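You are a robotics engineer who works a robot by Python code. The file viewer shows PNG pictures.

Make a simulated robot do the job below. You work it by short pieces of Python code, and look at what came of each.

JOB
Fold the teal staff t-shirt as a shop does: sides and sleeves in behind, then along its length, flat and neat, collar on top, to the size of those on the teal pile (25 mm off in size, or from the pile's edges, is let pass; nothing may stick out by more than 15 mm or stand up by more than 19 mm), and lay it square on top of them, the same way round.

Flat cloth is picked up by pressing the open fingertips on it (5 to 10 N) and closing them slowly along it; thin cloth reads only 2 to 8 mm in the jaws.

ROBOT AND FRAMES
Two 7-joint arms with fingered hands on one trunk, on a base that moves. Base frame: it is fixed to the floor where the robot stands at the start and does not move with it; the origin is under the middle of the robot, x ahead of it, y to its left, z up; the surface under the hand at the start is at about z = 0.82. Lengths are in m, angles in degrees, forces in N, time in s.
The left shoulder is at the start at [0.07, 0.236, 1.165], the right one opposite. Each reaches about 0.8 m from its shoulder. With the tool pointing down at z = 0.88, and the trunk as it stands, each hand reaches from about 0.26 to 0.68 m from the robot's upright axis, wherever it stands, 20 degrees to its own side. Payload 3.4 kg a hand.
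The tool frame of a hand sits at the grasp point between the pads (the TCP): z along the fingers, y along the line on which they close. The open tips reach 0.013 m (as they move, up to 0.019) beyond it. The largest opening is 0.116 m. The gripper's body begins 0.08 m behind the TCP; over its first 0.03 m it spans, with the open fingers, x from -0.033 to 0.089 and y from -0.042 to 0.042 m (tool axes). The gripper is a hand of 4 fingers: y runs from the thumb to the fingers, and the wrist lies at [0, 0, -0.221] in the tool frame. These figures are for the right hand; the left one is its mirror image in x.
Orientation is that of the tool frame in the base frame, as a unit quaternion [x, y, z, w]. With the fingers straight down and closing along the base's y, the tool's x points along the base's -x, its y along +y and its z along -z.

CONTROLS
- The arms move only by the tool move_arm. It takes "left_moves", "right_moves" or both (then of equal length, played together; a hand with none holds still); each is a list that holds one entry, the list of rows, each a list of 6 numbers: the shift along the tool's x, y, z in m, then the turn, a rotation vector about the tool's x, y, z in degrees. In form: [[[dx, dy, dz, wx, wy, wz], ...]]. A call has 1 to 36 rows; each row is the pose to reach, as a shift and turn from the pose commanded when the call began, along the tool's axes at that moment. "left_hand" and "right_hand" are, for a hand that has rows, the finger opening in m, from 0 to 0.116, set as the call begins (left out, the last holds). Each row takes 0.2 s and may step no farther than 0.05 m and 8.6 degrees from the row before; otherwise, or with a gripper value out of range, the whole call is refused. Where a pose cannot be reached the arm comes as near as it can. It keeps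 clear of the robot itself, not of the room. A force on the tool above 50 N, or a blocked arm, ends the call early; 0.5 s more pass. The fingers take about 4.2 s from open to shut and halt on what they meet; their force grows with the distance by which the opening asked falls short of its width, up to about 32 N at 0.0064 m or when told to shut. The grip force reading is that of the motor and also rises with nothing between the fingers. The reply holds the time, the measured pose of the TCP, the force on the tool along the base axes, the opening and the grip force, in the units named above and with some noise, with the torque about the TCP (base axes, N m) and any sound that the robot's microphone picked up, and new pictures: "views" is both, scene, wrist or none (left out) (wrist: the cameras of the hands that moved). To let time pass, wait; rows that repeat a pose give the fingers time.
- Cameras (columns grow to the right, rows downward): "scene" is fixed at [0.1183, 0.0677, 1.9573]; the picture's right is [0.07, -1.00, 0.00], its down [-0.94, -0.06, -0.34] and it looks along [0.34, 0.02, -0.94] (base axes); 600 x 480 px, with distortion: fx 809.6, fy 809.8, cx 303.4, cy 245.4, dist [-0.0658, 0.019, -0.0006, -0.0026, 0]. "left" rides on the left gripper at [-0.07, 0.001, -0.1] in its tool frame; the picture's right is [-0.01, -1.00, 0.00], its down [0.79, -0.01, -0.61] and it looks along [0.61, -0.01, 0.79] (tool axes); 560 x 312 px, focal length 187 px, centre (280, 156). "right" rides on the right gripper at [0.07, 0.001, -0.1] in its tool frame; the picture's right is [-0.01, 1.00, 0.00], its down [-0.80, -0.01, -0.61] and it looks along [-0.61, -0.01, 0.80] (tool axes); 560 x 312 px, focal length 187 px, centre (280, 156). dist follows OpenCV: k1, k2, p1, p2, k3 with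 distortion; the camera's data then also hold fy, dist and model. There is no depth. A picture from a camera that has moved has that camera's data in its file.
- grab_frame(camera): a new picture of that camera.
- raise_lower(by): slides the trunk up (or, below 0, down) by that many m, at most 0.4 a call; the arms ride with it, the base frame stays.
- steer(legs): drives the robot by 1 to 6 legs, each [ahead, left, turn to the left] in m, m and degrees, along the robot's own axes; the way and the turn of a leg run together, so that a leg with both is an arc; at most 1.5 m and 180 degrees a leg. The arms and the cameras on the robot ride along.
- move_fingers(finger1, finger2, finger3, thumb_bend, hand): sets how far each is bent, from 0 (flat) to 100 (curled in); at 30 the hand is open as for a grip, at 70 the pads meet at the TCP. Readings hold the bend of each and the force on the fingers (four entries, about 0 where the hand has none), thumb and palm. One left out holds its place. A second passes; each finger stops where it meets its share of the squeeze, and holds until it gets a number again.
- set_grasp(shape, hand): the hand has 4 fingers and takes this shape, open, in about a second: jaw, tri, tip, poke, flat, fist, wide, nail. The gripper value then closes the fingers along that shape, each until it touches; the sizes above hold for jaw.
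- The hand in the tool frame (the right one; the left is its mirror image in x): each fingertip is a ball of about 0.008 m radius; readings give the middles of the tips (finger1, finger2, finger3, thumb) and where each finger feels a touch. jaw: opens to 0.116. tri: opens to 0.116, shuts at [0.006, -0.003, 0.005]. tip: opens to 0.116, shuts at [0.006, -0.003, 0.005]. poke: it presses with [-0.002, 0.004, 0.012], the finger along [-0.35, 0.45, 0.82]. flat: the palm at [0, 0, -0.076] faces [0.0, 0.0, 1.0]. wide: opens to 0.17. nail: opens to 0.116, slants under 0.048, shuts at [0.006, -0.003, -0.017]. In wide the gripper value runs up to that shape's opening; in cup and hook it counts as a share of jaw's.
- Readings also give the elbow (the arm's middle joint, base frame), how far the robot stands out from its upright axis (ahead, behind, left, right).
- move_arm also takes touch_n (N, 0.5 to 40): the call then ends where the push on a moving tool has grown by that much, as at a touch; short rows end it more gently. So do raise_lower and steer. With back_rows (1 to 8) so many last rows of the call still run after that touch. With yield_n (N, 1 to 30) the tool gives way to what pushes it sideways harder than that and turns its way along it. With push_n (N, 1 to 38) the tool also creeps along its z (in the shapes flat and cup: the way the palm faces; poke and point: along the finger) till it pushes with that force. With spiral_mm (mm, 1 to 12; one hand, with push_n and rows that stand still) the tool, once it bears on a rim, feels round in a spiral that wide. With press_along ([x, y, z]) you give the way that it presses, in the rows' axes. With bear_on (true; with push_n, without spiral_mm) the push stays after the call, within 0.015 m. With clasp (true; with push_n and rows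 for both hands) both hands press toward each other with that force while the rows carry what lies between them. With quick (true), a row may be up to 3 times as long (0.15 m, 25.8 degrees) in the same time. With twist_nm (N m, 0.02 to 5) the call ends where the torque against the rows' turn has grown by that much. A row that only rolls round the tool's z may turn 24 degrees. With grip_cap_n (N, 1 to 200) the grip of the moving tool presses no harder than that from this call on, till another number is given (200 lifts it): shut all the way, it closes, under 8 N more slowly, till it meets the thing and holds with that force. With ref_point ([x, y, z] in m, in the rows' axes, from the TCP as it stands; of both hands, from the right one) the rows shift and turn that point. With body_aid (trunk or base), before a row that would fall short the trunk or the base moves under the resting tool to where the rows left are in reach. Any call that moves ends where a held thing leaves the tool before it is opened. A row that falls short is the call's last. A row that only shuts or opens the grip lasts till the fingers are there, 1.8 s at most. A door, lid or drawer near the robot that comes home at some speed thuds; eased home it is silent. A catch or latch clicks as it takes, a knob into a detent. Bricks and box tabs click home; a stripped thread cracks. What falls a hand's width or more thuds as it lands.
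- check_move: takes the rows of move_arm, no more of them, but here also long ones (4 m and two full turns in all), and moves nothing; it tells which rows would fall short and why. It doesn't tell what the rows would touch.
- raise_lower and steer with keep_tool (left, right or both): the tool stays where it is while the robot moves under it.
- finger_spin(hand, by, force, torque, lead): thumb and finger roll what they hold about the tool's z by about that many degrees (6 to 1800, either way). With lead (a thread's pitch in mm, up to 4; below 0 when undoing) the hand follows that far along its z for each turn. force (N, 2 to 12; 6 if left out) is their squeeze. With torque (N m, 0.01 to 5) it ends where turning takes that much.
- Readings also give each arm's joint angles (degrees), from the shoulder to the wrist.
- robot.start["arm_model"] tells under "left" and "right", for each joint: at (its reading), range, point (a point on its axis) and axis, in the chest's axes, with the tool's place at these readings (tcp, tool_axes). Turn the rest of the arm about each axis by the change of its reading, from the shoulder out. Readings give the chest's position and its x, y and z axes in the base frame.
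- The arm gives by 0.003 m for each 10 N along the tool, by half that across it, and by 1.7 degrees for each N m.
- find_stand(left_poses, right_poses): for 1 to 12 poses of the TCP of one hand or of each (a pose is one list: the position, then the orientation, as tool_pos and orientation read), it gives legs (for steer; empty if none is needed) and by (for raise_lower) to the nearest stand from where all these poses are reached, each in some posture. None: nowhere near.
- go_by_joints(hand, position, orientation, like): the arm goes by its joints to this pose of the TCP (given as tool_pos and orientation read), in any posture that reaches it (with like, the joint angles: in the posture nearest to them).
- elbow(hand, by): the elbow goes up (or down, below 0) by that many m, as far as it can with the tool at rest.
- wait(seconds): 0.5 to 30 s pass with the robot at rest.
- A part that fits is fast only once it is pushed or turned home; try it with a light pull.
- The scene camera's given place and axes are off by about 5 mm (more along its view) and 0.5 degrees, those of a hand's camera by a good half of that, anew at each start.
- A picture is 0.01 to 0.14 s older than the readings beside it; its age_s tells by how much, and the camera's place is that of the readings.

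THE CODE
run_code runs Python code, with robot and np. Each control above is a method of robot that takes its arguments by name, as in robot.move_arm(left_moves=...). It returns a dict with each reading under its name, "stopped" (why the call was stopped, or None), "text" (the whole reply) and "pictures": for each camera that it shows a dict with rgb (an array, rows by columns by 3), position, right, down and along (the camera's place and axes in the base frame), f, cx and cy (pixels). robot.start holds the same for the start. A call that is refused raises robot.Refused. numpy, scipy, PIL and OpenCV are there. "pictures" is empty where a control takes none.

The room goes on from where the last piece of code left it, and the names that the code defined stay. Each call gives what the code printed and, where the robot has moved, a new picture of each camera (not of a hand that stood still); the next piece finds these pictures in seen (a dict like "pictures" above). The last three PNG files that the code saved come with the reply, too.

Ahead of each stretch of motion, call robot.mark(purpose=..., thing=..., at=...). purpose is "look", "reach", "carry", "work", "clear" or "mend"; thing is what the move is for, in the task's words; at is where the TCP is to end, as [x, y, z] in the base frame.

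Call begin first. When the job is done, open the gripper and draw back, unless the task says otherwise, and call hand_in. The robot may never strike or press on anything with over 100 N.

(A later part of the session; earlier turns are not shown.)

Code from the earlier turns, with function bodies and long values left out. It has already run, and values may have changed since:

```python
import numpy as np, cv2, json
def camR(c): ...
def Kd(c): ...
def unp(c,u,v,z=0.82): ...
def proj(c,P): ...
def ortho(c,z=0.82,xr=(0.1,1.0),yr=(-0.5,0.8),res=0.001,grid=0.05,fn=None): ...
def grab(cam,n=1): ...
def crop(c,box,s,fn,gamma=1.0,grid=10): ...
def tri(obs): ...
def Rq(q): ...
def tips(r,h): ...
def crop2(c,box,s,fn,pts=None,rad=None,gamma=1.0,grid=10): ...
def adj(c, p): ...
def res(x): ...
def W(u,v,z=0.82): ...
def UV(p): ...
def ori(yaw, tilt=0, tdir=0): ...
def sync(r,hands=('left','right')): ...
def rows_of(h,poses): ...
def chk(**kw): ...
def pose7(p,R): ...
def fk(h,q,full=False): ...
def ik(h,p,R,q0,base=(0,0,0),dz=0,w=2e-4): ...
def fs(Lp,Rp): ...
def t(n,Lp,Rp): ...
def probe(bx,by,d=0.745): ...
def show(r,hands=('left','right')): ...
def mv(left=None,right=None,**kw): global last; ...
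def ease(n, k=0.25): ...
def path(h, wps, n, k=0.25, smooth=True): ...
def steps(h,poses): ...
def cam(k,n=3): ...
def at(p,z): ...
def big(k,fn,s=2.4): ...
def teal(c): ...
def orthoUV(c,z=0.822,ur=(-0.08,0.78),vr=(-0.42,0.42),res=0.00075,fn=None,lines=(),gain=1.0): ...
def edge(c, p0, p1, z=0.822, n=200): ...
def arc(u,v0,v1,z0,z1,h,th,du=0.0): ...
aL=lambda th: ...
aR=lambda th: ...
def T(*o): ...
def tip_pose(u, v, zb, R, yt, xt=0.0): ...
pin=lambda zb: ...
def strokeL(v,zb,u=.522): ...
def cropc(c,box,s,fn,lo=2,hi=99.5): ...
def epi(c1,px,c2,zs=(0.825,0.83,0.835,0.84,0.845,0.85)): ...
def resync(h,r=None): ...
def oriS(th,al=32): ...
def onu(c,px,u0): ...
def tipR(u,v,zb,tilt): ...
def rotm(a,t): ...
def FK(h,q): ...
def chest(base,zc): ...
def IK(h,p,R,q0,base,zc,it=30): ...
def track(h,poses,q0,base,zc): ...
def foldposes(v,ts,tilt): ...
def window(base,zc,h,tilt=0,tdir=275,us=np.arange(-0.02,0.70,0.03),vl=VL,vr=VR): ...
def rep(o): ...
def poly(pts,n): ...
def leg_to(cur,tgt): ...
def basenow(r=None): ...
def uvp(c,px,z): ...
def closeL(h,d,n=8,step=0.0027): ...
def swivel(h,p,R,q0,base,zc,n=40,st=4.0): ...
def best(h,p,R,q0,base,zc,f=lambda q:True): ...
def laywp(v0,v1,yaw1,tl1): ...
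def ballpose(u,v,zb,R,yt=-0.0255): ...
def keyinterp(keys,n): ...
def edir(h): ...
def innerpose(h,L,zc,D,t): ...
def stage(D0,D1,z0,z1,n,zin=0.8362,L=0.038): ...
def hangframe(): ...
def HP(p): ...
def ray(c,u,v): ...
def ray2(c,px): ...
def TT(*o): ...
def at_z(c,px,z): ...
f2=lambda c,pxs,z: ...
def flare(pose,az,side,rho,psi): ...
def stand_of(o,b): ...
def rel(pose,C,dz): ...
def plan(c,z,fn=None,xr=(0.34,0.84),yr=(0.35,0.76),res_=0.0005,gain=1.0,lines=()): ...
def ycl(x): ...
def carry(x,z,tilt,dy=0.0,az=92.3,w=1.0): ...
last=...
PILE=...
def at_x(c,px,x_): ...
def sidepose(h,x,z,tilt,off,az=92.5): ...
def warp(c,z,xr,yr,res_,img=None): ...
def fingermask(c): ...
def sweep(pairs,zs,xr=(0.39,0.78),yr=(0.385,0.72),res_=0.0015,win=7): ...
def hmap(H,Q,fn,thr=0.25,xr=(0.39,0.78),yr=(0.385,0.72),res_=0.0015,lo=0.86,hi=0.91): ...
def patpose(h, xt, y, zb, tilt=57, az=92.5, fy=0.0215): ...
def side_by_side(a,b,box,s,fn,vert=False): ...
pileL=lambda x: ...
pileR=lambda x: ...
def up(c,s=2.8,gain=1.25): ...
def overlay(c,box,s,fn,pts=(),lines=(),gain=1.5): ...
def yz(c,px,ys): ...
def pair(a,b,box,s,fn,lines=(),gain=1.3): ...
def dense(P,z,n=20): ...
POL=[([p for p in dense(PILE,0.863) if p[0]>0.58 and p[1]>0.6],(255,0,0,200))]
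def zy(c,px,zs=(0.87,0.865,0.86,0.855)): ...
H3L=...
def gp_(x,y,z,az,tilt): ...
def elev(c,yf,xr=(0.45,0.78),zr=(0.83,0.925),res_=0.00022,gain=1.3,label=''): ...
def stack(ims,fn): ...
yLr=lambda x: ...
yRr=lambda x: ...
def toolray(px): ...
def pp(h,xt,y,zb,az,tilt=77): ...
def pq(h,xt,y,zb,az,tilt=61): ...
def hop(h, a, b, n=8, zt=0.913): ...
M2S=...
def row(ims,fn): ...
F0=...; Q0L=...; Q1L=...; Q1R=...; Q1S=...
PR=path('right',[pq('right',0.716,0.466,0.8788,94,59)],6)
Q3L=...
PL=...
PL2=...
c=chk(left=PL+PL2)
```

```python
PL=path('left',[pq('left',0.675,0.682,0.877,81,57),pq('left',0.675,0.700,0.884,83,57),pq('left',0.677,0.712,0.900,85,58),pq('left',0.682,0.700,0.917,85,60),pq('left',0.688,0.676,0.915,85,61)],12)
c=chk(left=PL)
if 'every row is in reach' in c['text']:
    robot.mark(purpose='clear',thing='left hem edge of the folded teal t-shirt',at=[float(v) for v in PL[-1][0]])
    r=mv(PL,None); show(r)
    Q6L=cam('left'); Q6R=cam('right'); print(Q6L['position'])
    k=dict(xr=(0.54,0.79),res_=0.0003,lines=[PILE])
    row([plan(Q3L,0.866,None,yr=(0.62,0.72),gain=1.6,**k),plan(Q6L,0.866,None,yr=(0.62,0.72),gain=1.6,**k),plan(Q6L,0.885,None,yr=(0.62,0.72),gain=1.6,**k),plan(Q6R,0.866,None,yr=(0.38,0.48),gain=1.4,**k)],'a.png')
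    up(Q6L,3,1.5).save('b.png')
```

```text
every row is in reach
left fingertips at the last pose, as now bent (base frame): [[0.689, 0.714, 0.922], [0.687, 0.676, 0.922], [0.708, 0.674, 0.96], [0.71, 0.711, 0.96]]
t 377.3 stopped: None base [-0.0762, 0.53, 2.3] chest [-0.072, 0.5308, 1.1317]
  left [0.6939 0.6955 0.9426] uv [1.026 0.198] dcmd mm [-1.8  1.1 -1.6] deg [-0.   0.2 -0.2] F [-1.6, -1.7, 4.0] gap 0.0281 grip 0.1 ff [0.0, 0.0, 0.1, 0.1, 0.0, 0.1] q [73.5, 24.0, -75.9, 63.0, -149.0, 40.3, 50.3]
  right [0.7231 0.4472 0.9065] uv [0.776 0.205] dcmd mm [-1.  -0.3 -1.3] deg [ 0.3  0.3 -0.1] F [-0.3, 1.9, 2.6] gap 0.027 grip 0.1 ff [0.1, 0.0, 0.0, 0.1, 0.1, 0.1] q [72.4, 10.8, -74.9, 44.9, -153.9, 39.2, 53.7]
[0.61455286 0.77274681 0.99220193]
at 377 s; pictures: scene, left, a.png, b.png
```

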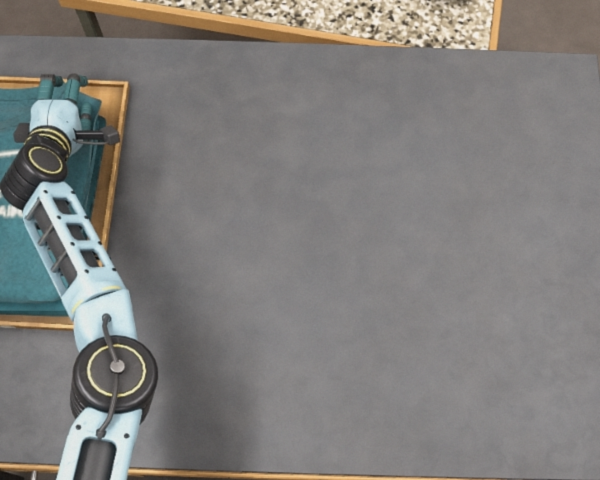

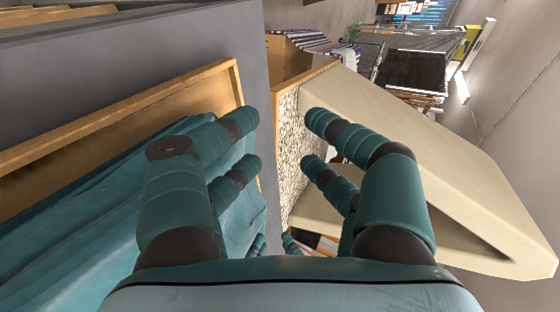

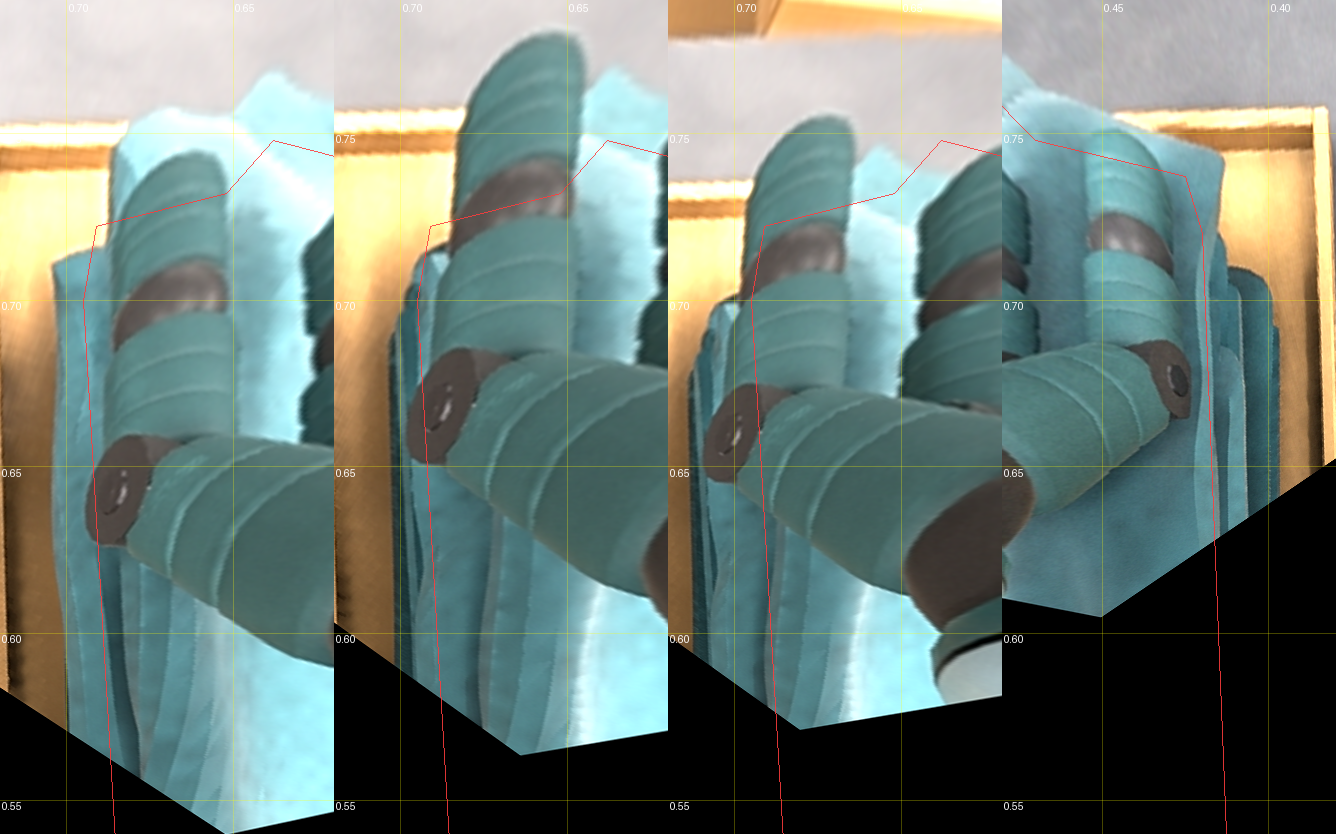

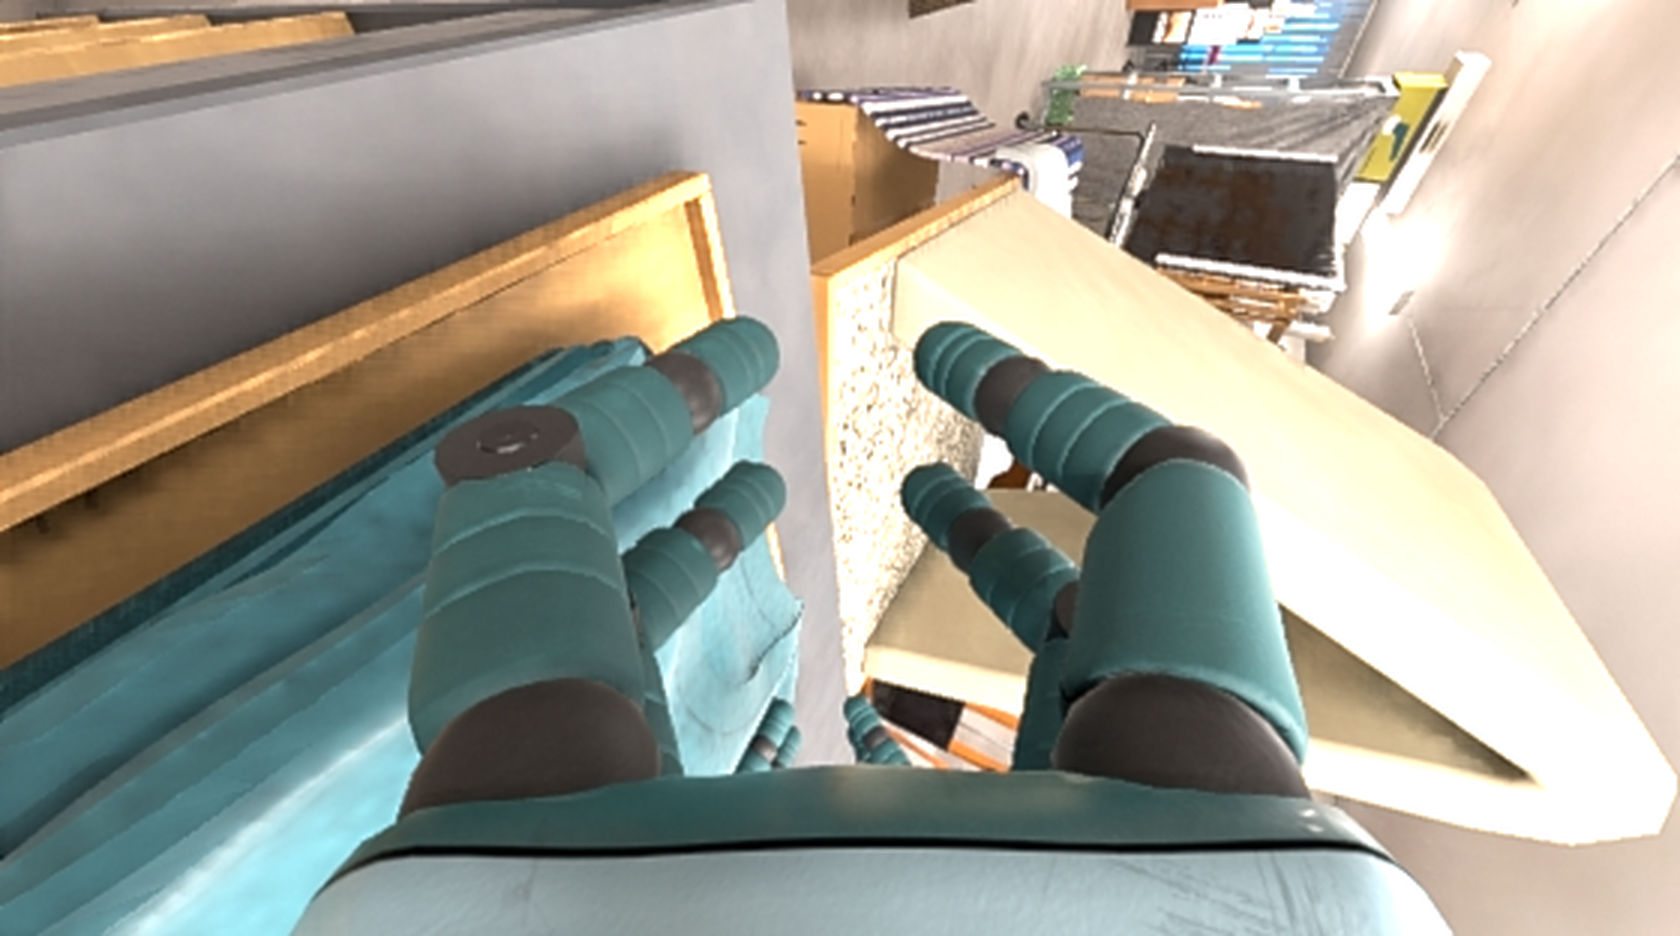

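```python
PL=[pq('left',0.690,0.673,z_,85) for z_ in (0.906,0.896,0.887,0.880,0.8762,0.8762)]
robot.mark(purpose='work',thing='long edges of the folded teal t-shirt (pat flat)',at=[float(v) for v in PL[-1][0]])
F0['left']=np.array(last['left_force'])
r=mv(PL,None,touch_n=8); show(r)
if r['stopped']: resync('left')
print(np.round(tips(r,'left'),4),np.round(np.array(r['left_force'])-F0['left'],1))
PL=path('left',[pq('left',0.690,0.673,0.899,85),pq('left',0.662,0.671,0.913,85),pq('left',0.632,0.669,0.902,86)],8)
PR=path('right',[pq('right',0.716,0.466,0.899,94,59),pq('right',0.678,0.447,0.913,95,60),pq('right',0.640,0.429,0.902,96)],8)
PL2=[pq('left',0.632,0.669,z_,86) for z_ in (0.892,0.884,0.879,0.8762,0.8762)]; PR2=[pq('right',0.640,0.429,z_,96) for z_ in (0.892,0.884,0.879,0.8765,0.8765)]
c=chk(left=PL+PL2,right=PR+PR2)
print([np.round(p+R@np.array([-0.019,0.0215,0.005]),3).tolist() for p,R in PR])
if 'every row is in reach' in c['text']:
    robot.mark(purpose='work',thing='long edges of the folded teal t-shirt (pat flat)',at=[float(v) for v in PL2[-1][0]])
    r=mv(PL,PR); show(r); F0={h:np.array(r[h+'_force']) for h in ('left','right')}
    Q7L=cam('left'); Q7R=cam('right')
    r=mv(PL2,PR2,touch_n=8); show(r)
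    if r['stopped']: resync('left'); resync('right')
    for h in ('left','right'): print(h,np.round(tips(r,h),4),np.round(np.array(r[h+'_force'])-F0[h],1))
    Q8L=cam('left'); Q8R=cam('right')
    k=dict(xr=(0.52,0.79),res_=0.0003,lines=[PILE])
    row([plan(Q7L,0.866,None,yr=(0.62,0.72),gain=1.6,**k),plan(Q8L,0.866,None,yr=(0.62,0.72),gain=1.6,**k),plan(Q7R,0.866,None,yr=(0.38,0.48),gain=1.4,**k),plan(Q8R,0.866,None,yr=(0.38,0.48),gain=1.4,**k)],'a.png')
```

```text
t 379.4 stopped: None base [-0.0762, 0.53, 2.3] chest [-0.0725, 0.5307, 1.1318]
  left [0.6957 0.6911 0.9043] uv [1.021 0.199] dcmd mm [-2.  -0.3 -1.1] deg [-0.1  0.3 -0.2] F [-1.3, -2.5, 6.7] gap 0.0281 grip 0.1 ff [0.0, 0.0, 0.0, 0.0, 0.0, 0.1] q [70.0, 21.2, -76.1, 58.3, -153.2, 36.2, 52.6]
  right [0.7228 0.447  0.9067] uv [0.776 0.205] dcmd mm [-1.3 -0.5 -1.1] deg [ 0.4  0.2 -0.1] F [-0.2, 2.0, 2.4] gap 0.0267 grip 0.0 ff [0.1, 0.1, 0.0, 0.0, 0.0, 0.0] q [72.4, 10.8, -74.9, 44.8, -153.9, 39.2, 53.7]
[[0.6903 0.7103 0.8836]
 [0.688  0.6728 0.8851]
 [0.7096 0.6707 0.9212]
 [0.7111 0.7072 0.9214]] [ 0.3 -0.8  2.7]
every row is in reach
left fingertips at the last pose, as now bent (base frame): [[0.633, 0.707, 0.884], [0.63, 0.669, 0.885], [0.652, 0.668, 0.921], [0.653, 0.705, 0.921]]
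right fingertips at the last pose, as now bent (base frame): [[0.642, 0.391, 0.883], [0.639, 0.429, 0.883], [0.659, 0.431, 0.92], [0.663, 0.394, 0.92]]
[[0.716, 0.466, 0.893], [0.716, 0.466, 0.907], [0.707, 0.461, 0.915], [0.688, 0.452, 0.92], [0.671, 0.444, 0.921], [0.656, 0.436, 0.917], [0.644, 0.431, 0.912], [0.64, 0.429, 0.91]]
t 381.8 stopped: None base [-0.0762, 0.53, 2.3] chest [-0.0724, 0.5306, 1.1319]
  left [0.6376 0.6881 0.9299] uv [1.023 0.141] dcmd mm [-1.8  0.6 -1.3] deg [-0.   0.2 -0.3] F [-1.7, -2.0, 4.0] gap 0.0284 grip 0.0 ff [0.0, 0.2, 0.0, 0.0, 0.0, 0.0] q [68.5, 32.5, -75.7, 83.0, -158.4, 49.2, 61.5]
  right [0.646  0.4102 0.9294] uv [0.746 0.125] dcmd mm [-2.  -0.5 -1.8] deg [ 0.3  0.4 -0.3] F [-0.9, 3.4, 1.3] gap 0.0275 grip 0.1 ff [0.0, 0.0, 0.0, 0.1, 0.0, 0.0] q [67.3, 34.2, -74.4, 84.5, -159.6, 51.3, 63.0]
t 383.4 stopped: None base [-0.0762, 0.53, 2.3] chest [-0.073, 0.5306, 1.132]
  left [0.6373 0.6874 0.9046] uv [1.023 0.14 ] dcmd mm [-2.1 -0.1 -0.8] deg [-0.1  0.1 -0.3] F [-1.4, -1.7, 5.7] gap 0.0281 grip 0.1 ff [0.1, 0.0, 0.0, 0.0, 0.0, 0.0] q [65.8, 31.5, -76.0, 80.8, -161.6, 46.9, 63.2]
  right [0.6463 0.4105 0.9047] uv [0.746 0.125] dcmd mm [-1.7 -0.2 -1. ] deg [ 0.4  0.4 -0.1] F [-1.4, 2.8, 3.7] gap 0.0267 grip 0.0 ff [0.0, 0.1, 0.1, 0.1, 0.1, 0.0] q [65.0, 33.2, -74.8, 82.2, -162.4, 48.9, 64.5]
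left [[0.6317 0.7065 0.8839]
 [0.629  0.669  0.884 ]
 [0.6515 0.6672 0.9216]
 [0.6524 0.7038 0.9217]] [0.3 0.3 1.7]
right [[0.642  0.3906 0.8837]
 [0.6383 0.4285 0.8843]
 [0.6591 0.4303 0.9211]
 [0.6628 0.394  0.9209]] [-0.5 -0.6  2.4]
at 384 s; pictures: scene, right, left, a.png
```

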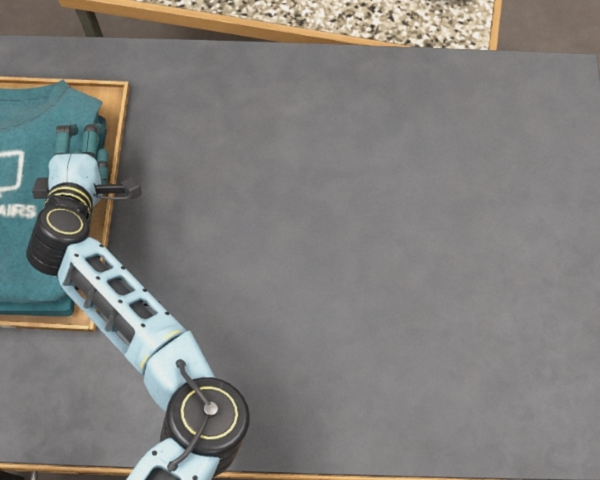

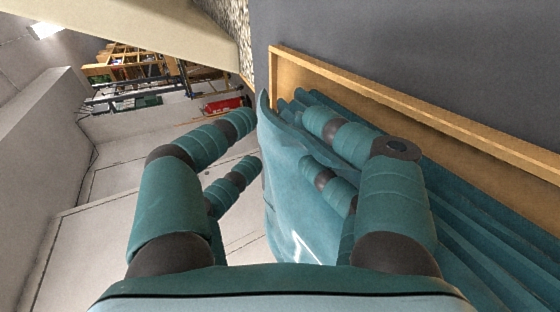

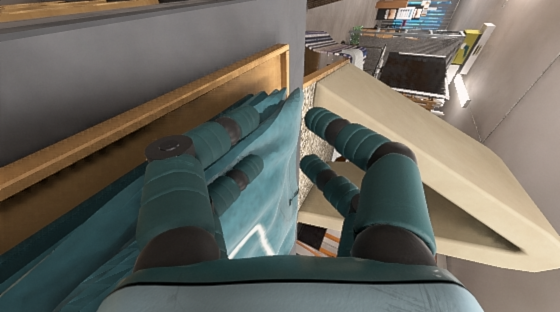

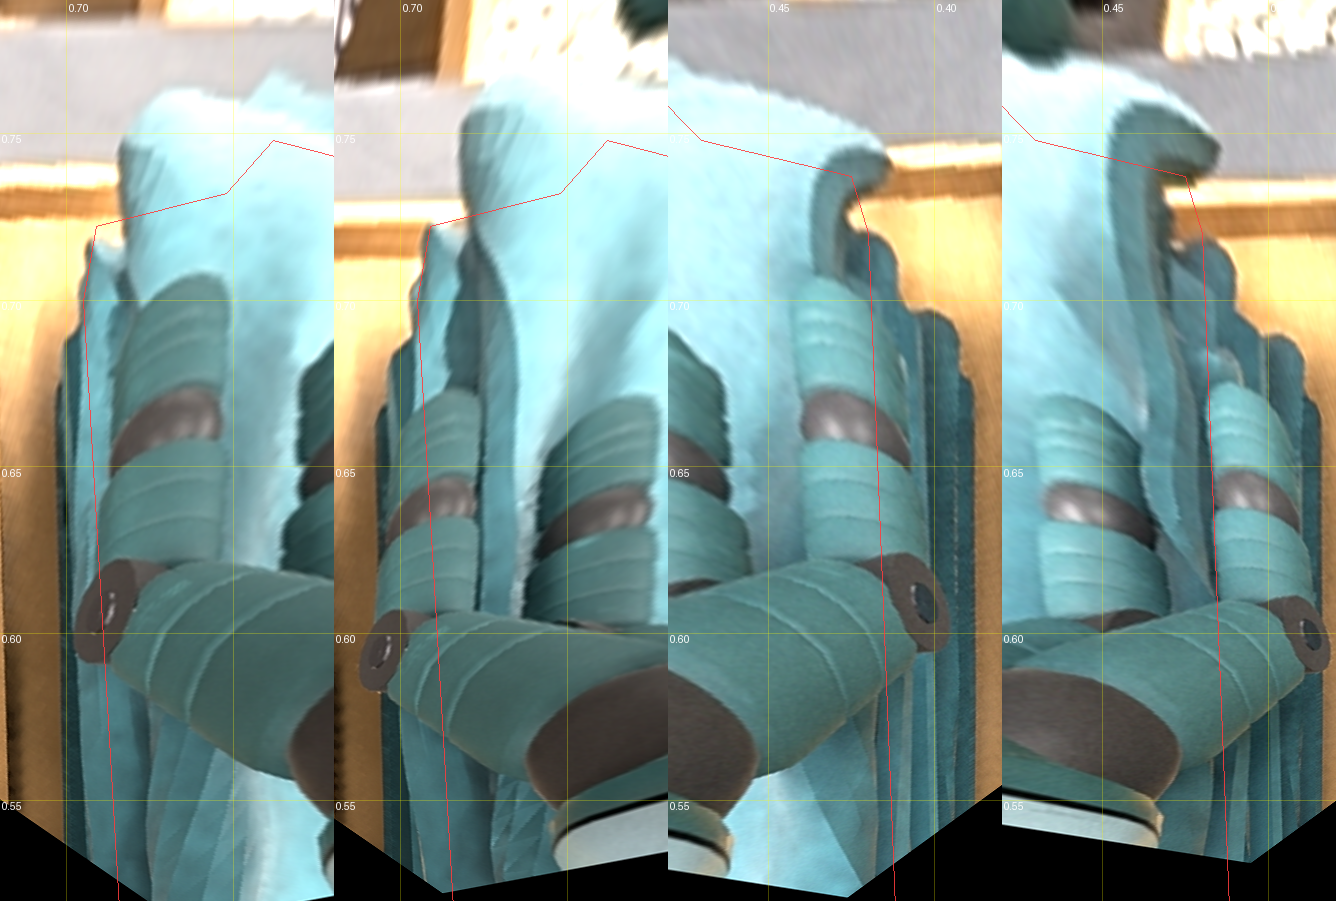

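```python
PL=path('left',[pq('left',0.632,0.669,0.903,86),gp_(0.61,0.706,0.952,83,62),gp_(0.55,0.747,0.937,76,66),gp_(0.525,0.752,0.910,74,68)],13)
PR=path('right',[pq('right',0.640,0.429,0.903,96),gp_(0.62,0.392,0.952,100,62),gp_(0.565,0.350,0.937,109,66),gp_(0.54,0.344,0.910,111,68)],13)
c=chk(left=PL,right=PR)
for h,P_ in (('left',PL),('right',PR)):
    fx=0.019 if h=='left' else -0.019
    print(h,[np.round(p+R@np.array([fx,min(0.043,0.0215+0.0027*max(0,i-3)),0.005]),3).tolist() for i,(p,R) in enumerate(P_)])
if 'every row is in reach' in c['text']:
    robot.mark(purpose='clear',thing='folded teal t-shirt on the pile',at=[float(v) for v in PL[-1][0]])
    r=mv(PL[:4],PR[:4]); show(r)
    r=mv(PL[4:],PR[4:],left_hand=0.07,right_hand=0.07); show(r)
    M3S=cam('scene'); M3L=cam('left',5); M3R=cam('right',5)
    stack([elev(M3L,yLr,label='left ridge from left'),elev(M3R,yLr,gain=1.1,label='left ridge from right')],'a.png')
    stack([elev(M3R,yRr,gain=1.1,label='right ridge from right'),elev(M3L,yRr,label='right ridge from left')],'b.png')
    pair(M2S,M3S,(0,60,160,330),4.5,'c.png')
```

```text
every row is in reach
left fingertips at the last pose, as now bent (base frame): [[0.525, 0.772, 0.888], [0.515, 0.735, 0.889], [0.531, 0.73, 0.927], [0.54, 0.766, 0.927]]
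right fingertips at the last pose, as now bent (base frame): [[0.542, 0.325, 0.887], [0.529, 0.361, 0.888], [0.544, 0.366, 0.926], [0.557, 0.332, 0.926]]
left [[0.632, 0.669, 0.889], [0.632, 0.669, 0.901], [0.631, 0.669, 0.914], [0.618, 0.677, 0.926], [0.6, 0.688, 0.928], [0.585, 0.699, 0.925], [0.57, 0.71, 0.92], [0.555, 0.721, 0.913], [0.541, 0.729, 0.905], [0.527, 0.733, 0.895], [0.517, 0.736, 0.881], [0.511, 0.737, 0.871], [0.509, 0.737, 0.868]]
right [[0.64, 0.429, 0.889], [0.64, 0.429, 0.901], [0.639, 0.428, 0.915], [0.627, 0.42, 0.926], [0.61, 0.409, 0.928], [0.596, 0.399, 0.925], [0.582, 0.387, 0.92], [0.568, 0.376, 0.913], [0.555, 0.367, 0.905], [0.541, 0.362, 0.895], [0.531, 0.359, 0.881], [0.524, 0.358, 0.871], [0.522, 0.358, 0.868]]
t 385.1 stopped: None base [-0.0762, 0.53, 2.3] chest [-0.0723, 0.5307, 1.1312]
  left [0.6242 0.6966 0.9455] uv [1.033 0.128] dcmd mm [-1.9  0.8 -1.7] deg [ 0.1  0.1 -0.2] F [-1.7, -2.4, 3.3] gap 0.0286 grip 0.0 ff [0.0, 0.1, 0.1, 0.1, 0.0, 0.0] q [69.5, 37.1, -75.8, 88.9, -156.3, 49.5, 60.5]
  right [0.6339 0.4023 0.9451] uv [0.739 0.112] dcmd mm [-1.3 -0.  -2.2] deg [ 0.2  0.1 -0.3] F [-0.7, 3.4, 0.5] gap 0.0273 grip 0.1 ff [0.0, 0.0, 0.0, 0.0, 0.0, 0.0] q [67.2, 38.6, -73.0, 90.2, -157.7, 51.1, 60.9]
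t 388.2 stopped: None base [-0.0762, 0.53, 2.3] chest [-0.0736, 0.5305, 1.1316]
  left [0.5239 0.7526 0.9088] uv [1.097 0.033] dcmd mm [-1.1  0.6 -1.2] deg [0.2 0.3 0.2] F [-2.1, -2.3, 4.6] gap 0.0689 grip 0.1 ff [0.1, 0.1, 0.1, 0.0, 0.0, 0.0] q [30.0, 56.0, -45.0, 112.6, -164.0, 34.9, 47.9]
  right [0.5384 0.3436 0.9086] uv [0.689 0.012] dcmd mm [-1.6 -0.4 -1.4] deg [ 0.3  0.1 -0.3] F [-0.7, 3.0, 1.2] gap 0.0694 grip 0.0 ff [0.1, 0.0, 0.1, 0.1, 0.0, 0.0] q [32.6, 60.1, -48.6, 112.4, -163.9, 31.4, 51.6]
at 388 s; pictures: scene, right, left, a.png, b.png, c.png
```

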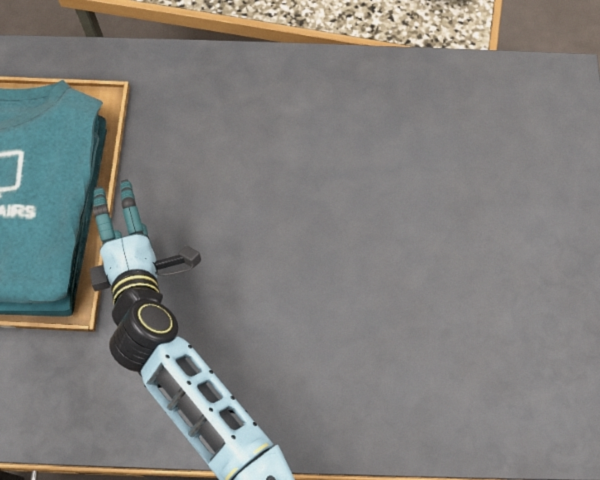

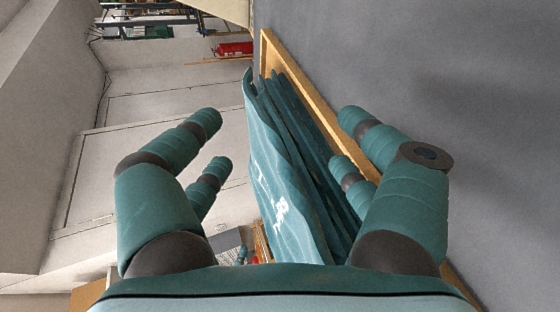

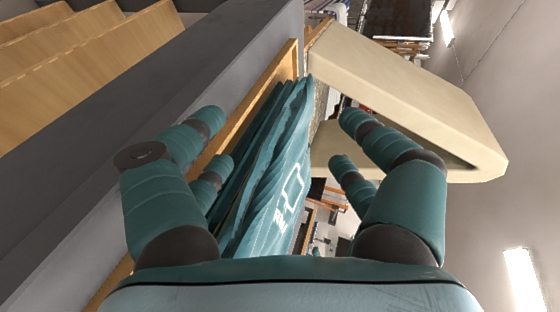

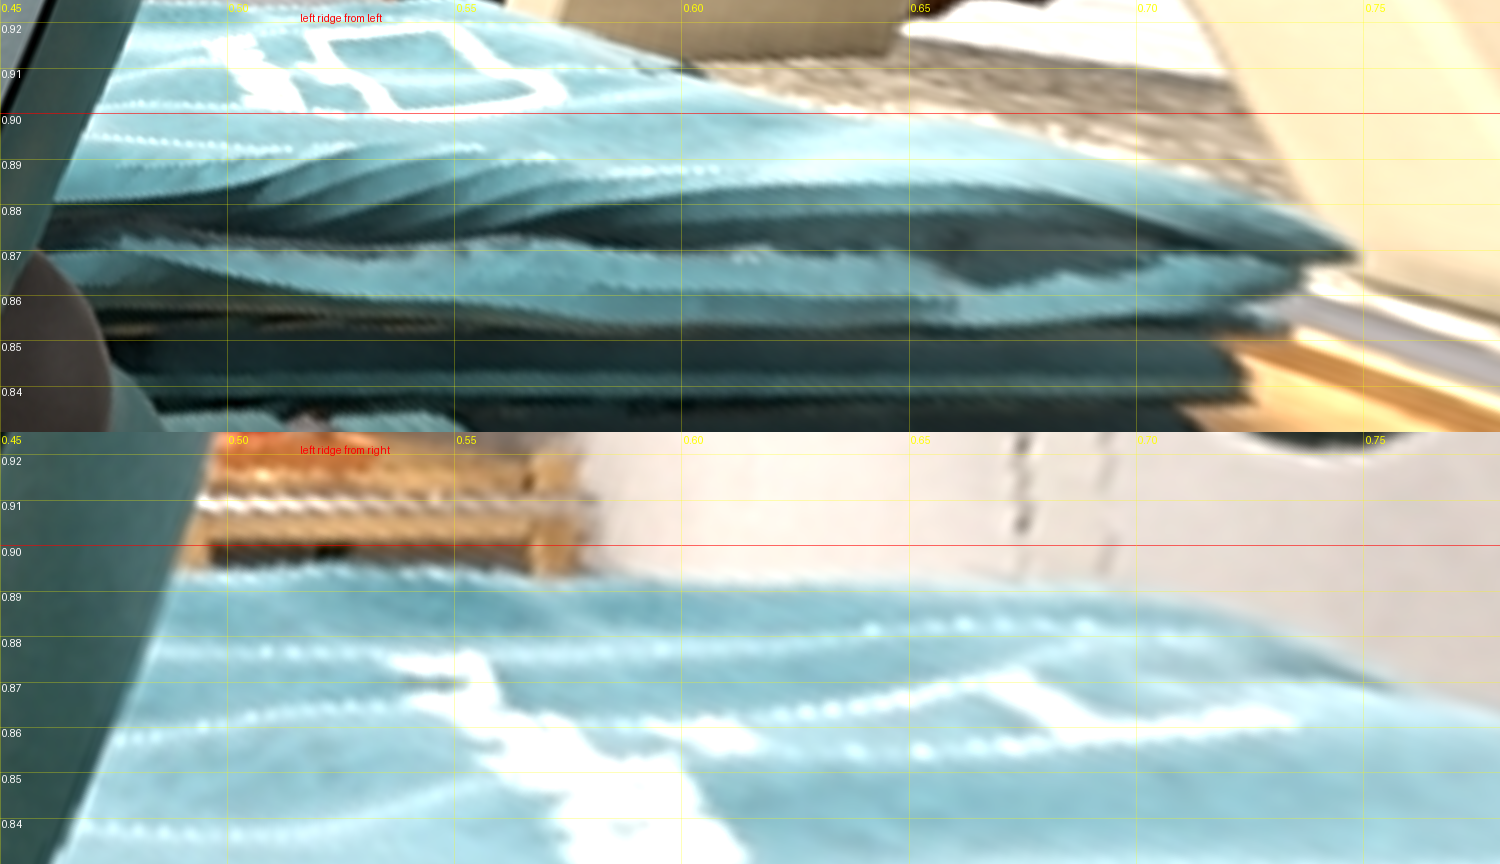

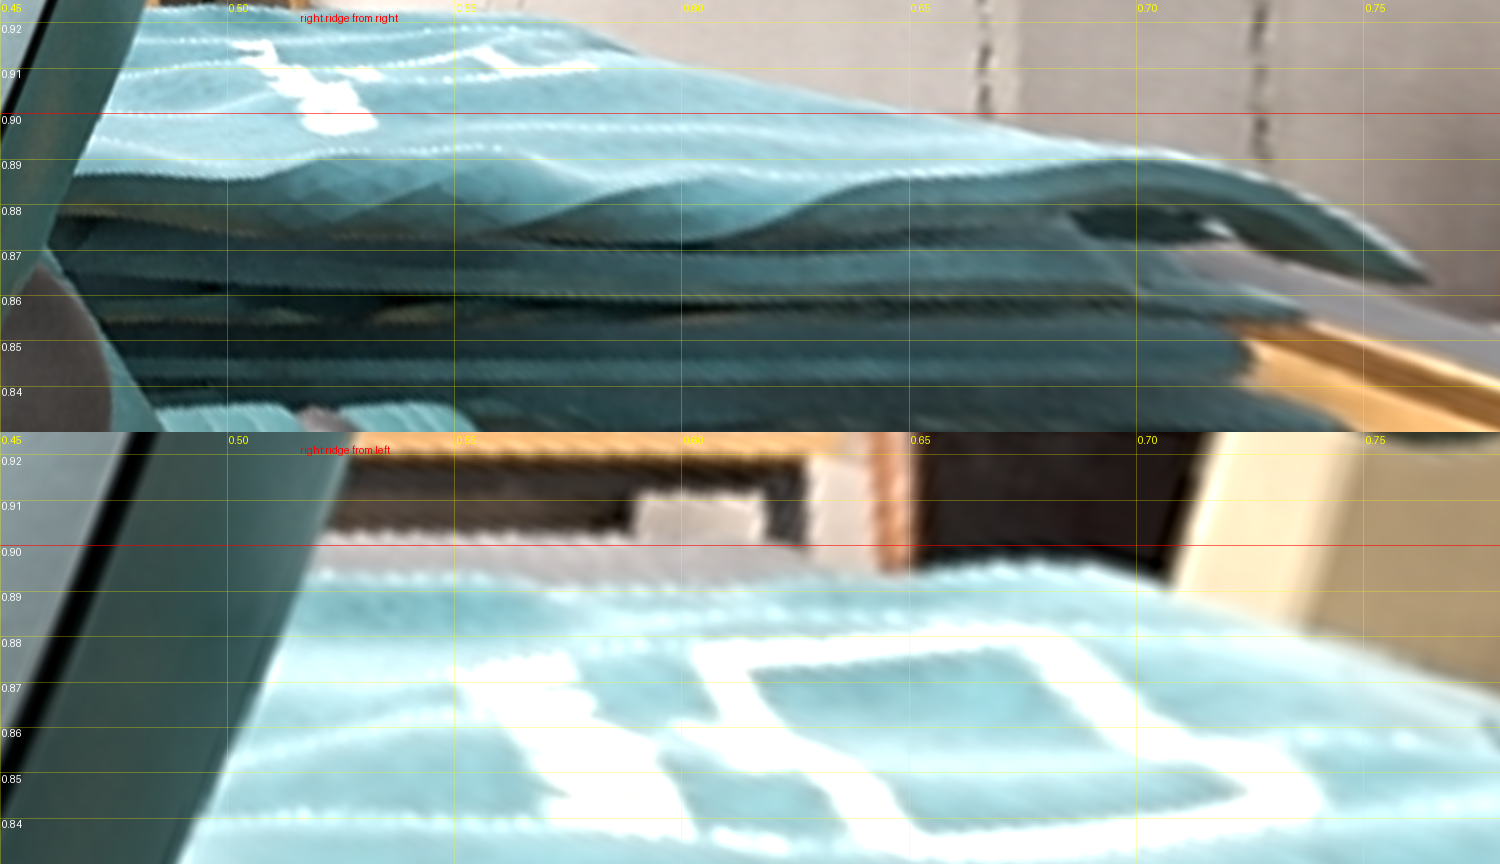

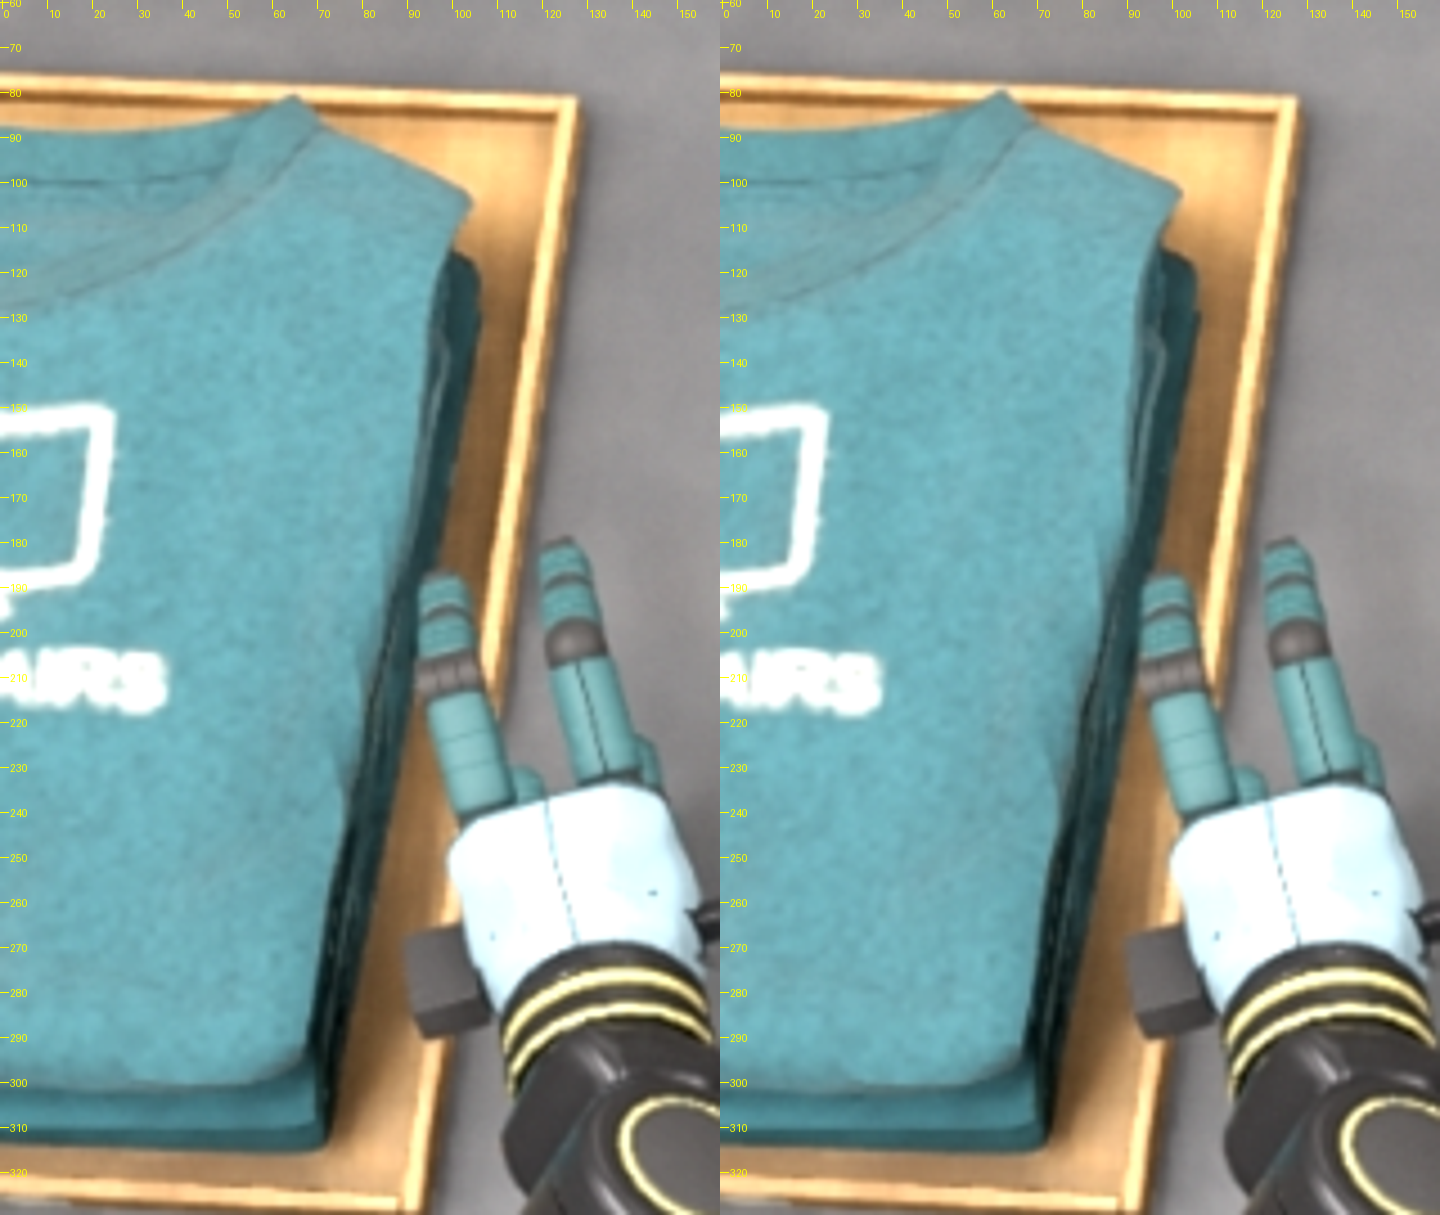

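```python
gl=sidepose('left',0.50,1.06,32,0.14); gr=sidepose('right',0.50,1.06,32,0.14)
PL=path('left',[gp_(0.52,0.742,0.965,79,58),gl],13); PR=path('right',[gp_(0.53,0.352,0.965,106,58),gr],13)
c=chk(left=PL,right=PR); print(steps('left',PL),steps('right',PR))
if 'every row is in reach' in c['text']:
    robot.mark(purpose='clear',thing='folded teal t-shirt on the pile',at=[float(v) for v in PL[-1][0]])
    r=mv(PL,PR,left_hand=0.11,right_hand=0.11); show(r)
    ZS=cam('scene',5); ZL=cam('left',6); ZR=cam('right',6); print(ZL['position'],ZR['position'])
    PILE2=[(x_-0.008,y_+0.001) for x_,y_ in PILE]
    row([plan(ZL,0.868,None,lines=[PILE2],gain=1.25),plan(ZR,0.868,None,lines=[PILE2],gain=1.15)],'a.png')
    up(ZL,3,1.2).save('b.png'); up(ZR,3,1.1).save('c.png')
```

```text
every row is in reach
left fingertips at the last pose, as now bent (base frame): [[0.464, 0.704, 1.032], [0.466, 0.666, 1.032], [0.539, 0.669, 1.077], [0.537, 0.706, 1.078]]
right fingertips at the last pose, as now bent (base frame): [[0.466, 0.385, 1.032], [0.464, 0.423, 1.032], [0.537, 0.426, 1.077], [0.539, 0.389, 1.077]]
(np.float64(0.018), np.float64(4.3)) (np.float64(0.019), np.float64(4.3))
t 391.2 stopped: None base [-0.0762, 0.53, 2.3] chest [-0.0727, 0.5305, 1.1322]
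  left [0.4984 0.6859 1.0585] uv [1.033 0.002] dcmd mm [-1.6 -0.2 -1.5] deg [ 0.3 -0.1 -0.2] F [-1.0, -0.6, 1.6] gap 0.1085 grip 0.0 ff [0.1, 0.1, 0.0, 0.0, 0.0, 0.0] q [77.1, 30.1, -53.3, 99.1, -127.1, 103.6, 51.8]
  right [0.4982 0.4054 1.0591] uv [ 0.754 -0.023] dcmd mm [-1.8 -0.7 -0.9] deg [ 0.3  0.1 -0.3] F [-0.1, 1.2, -0.2] gap 0.1102 grip 0.0 ff [0.0, 0.0, 0.0, 0.0, 0.0, 0.0] q [75.3, 33.0, -50.9, 102.8, -125.9, 104.7, 51.6]
[0.44405253 0.75307226 1.14363486] [0.44827284 0.33306399 1.14131285]
at 391 s; pictures: scene, right, left, a.png, b.png, c.png
```

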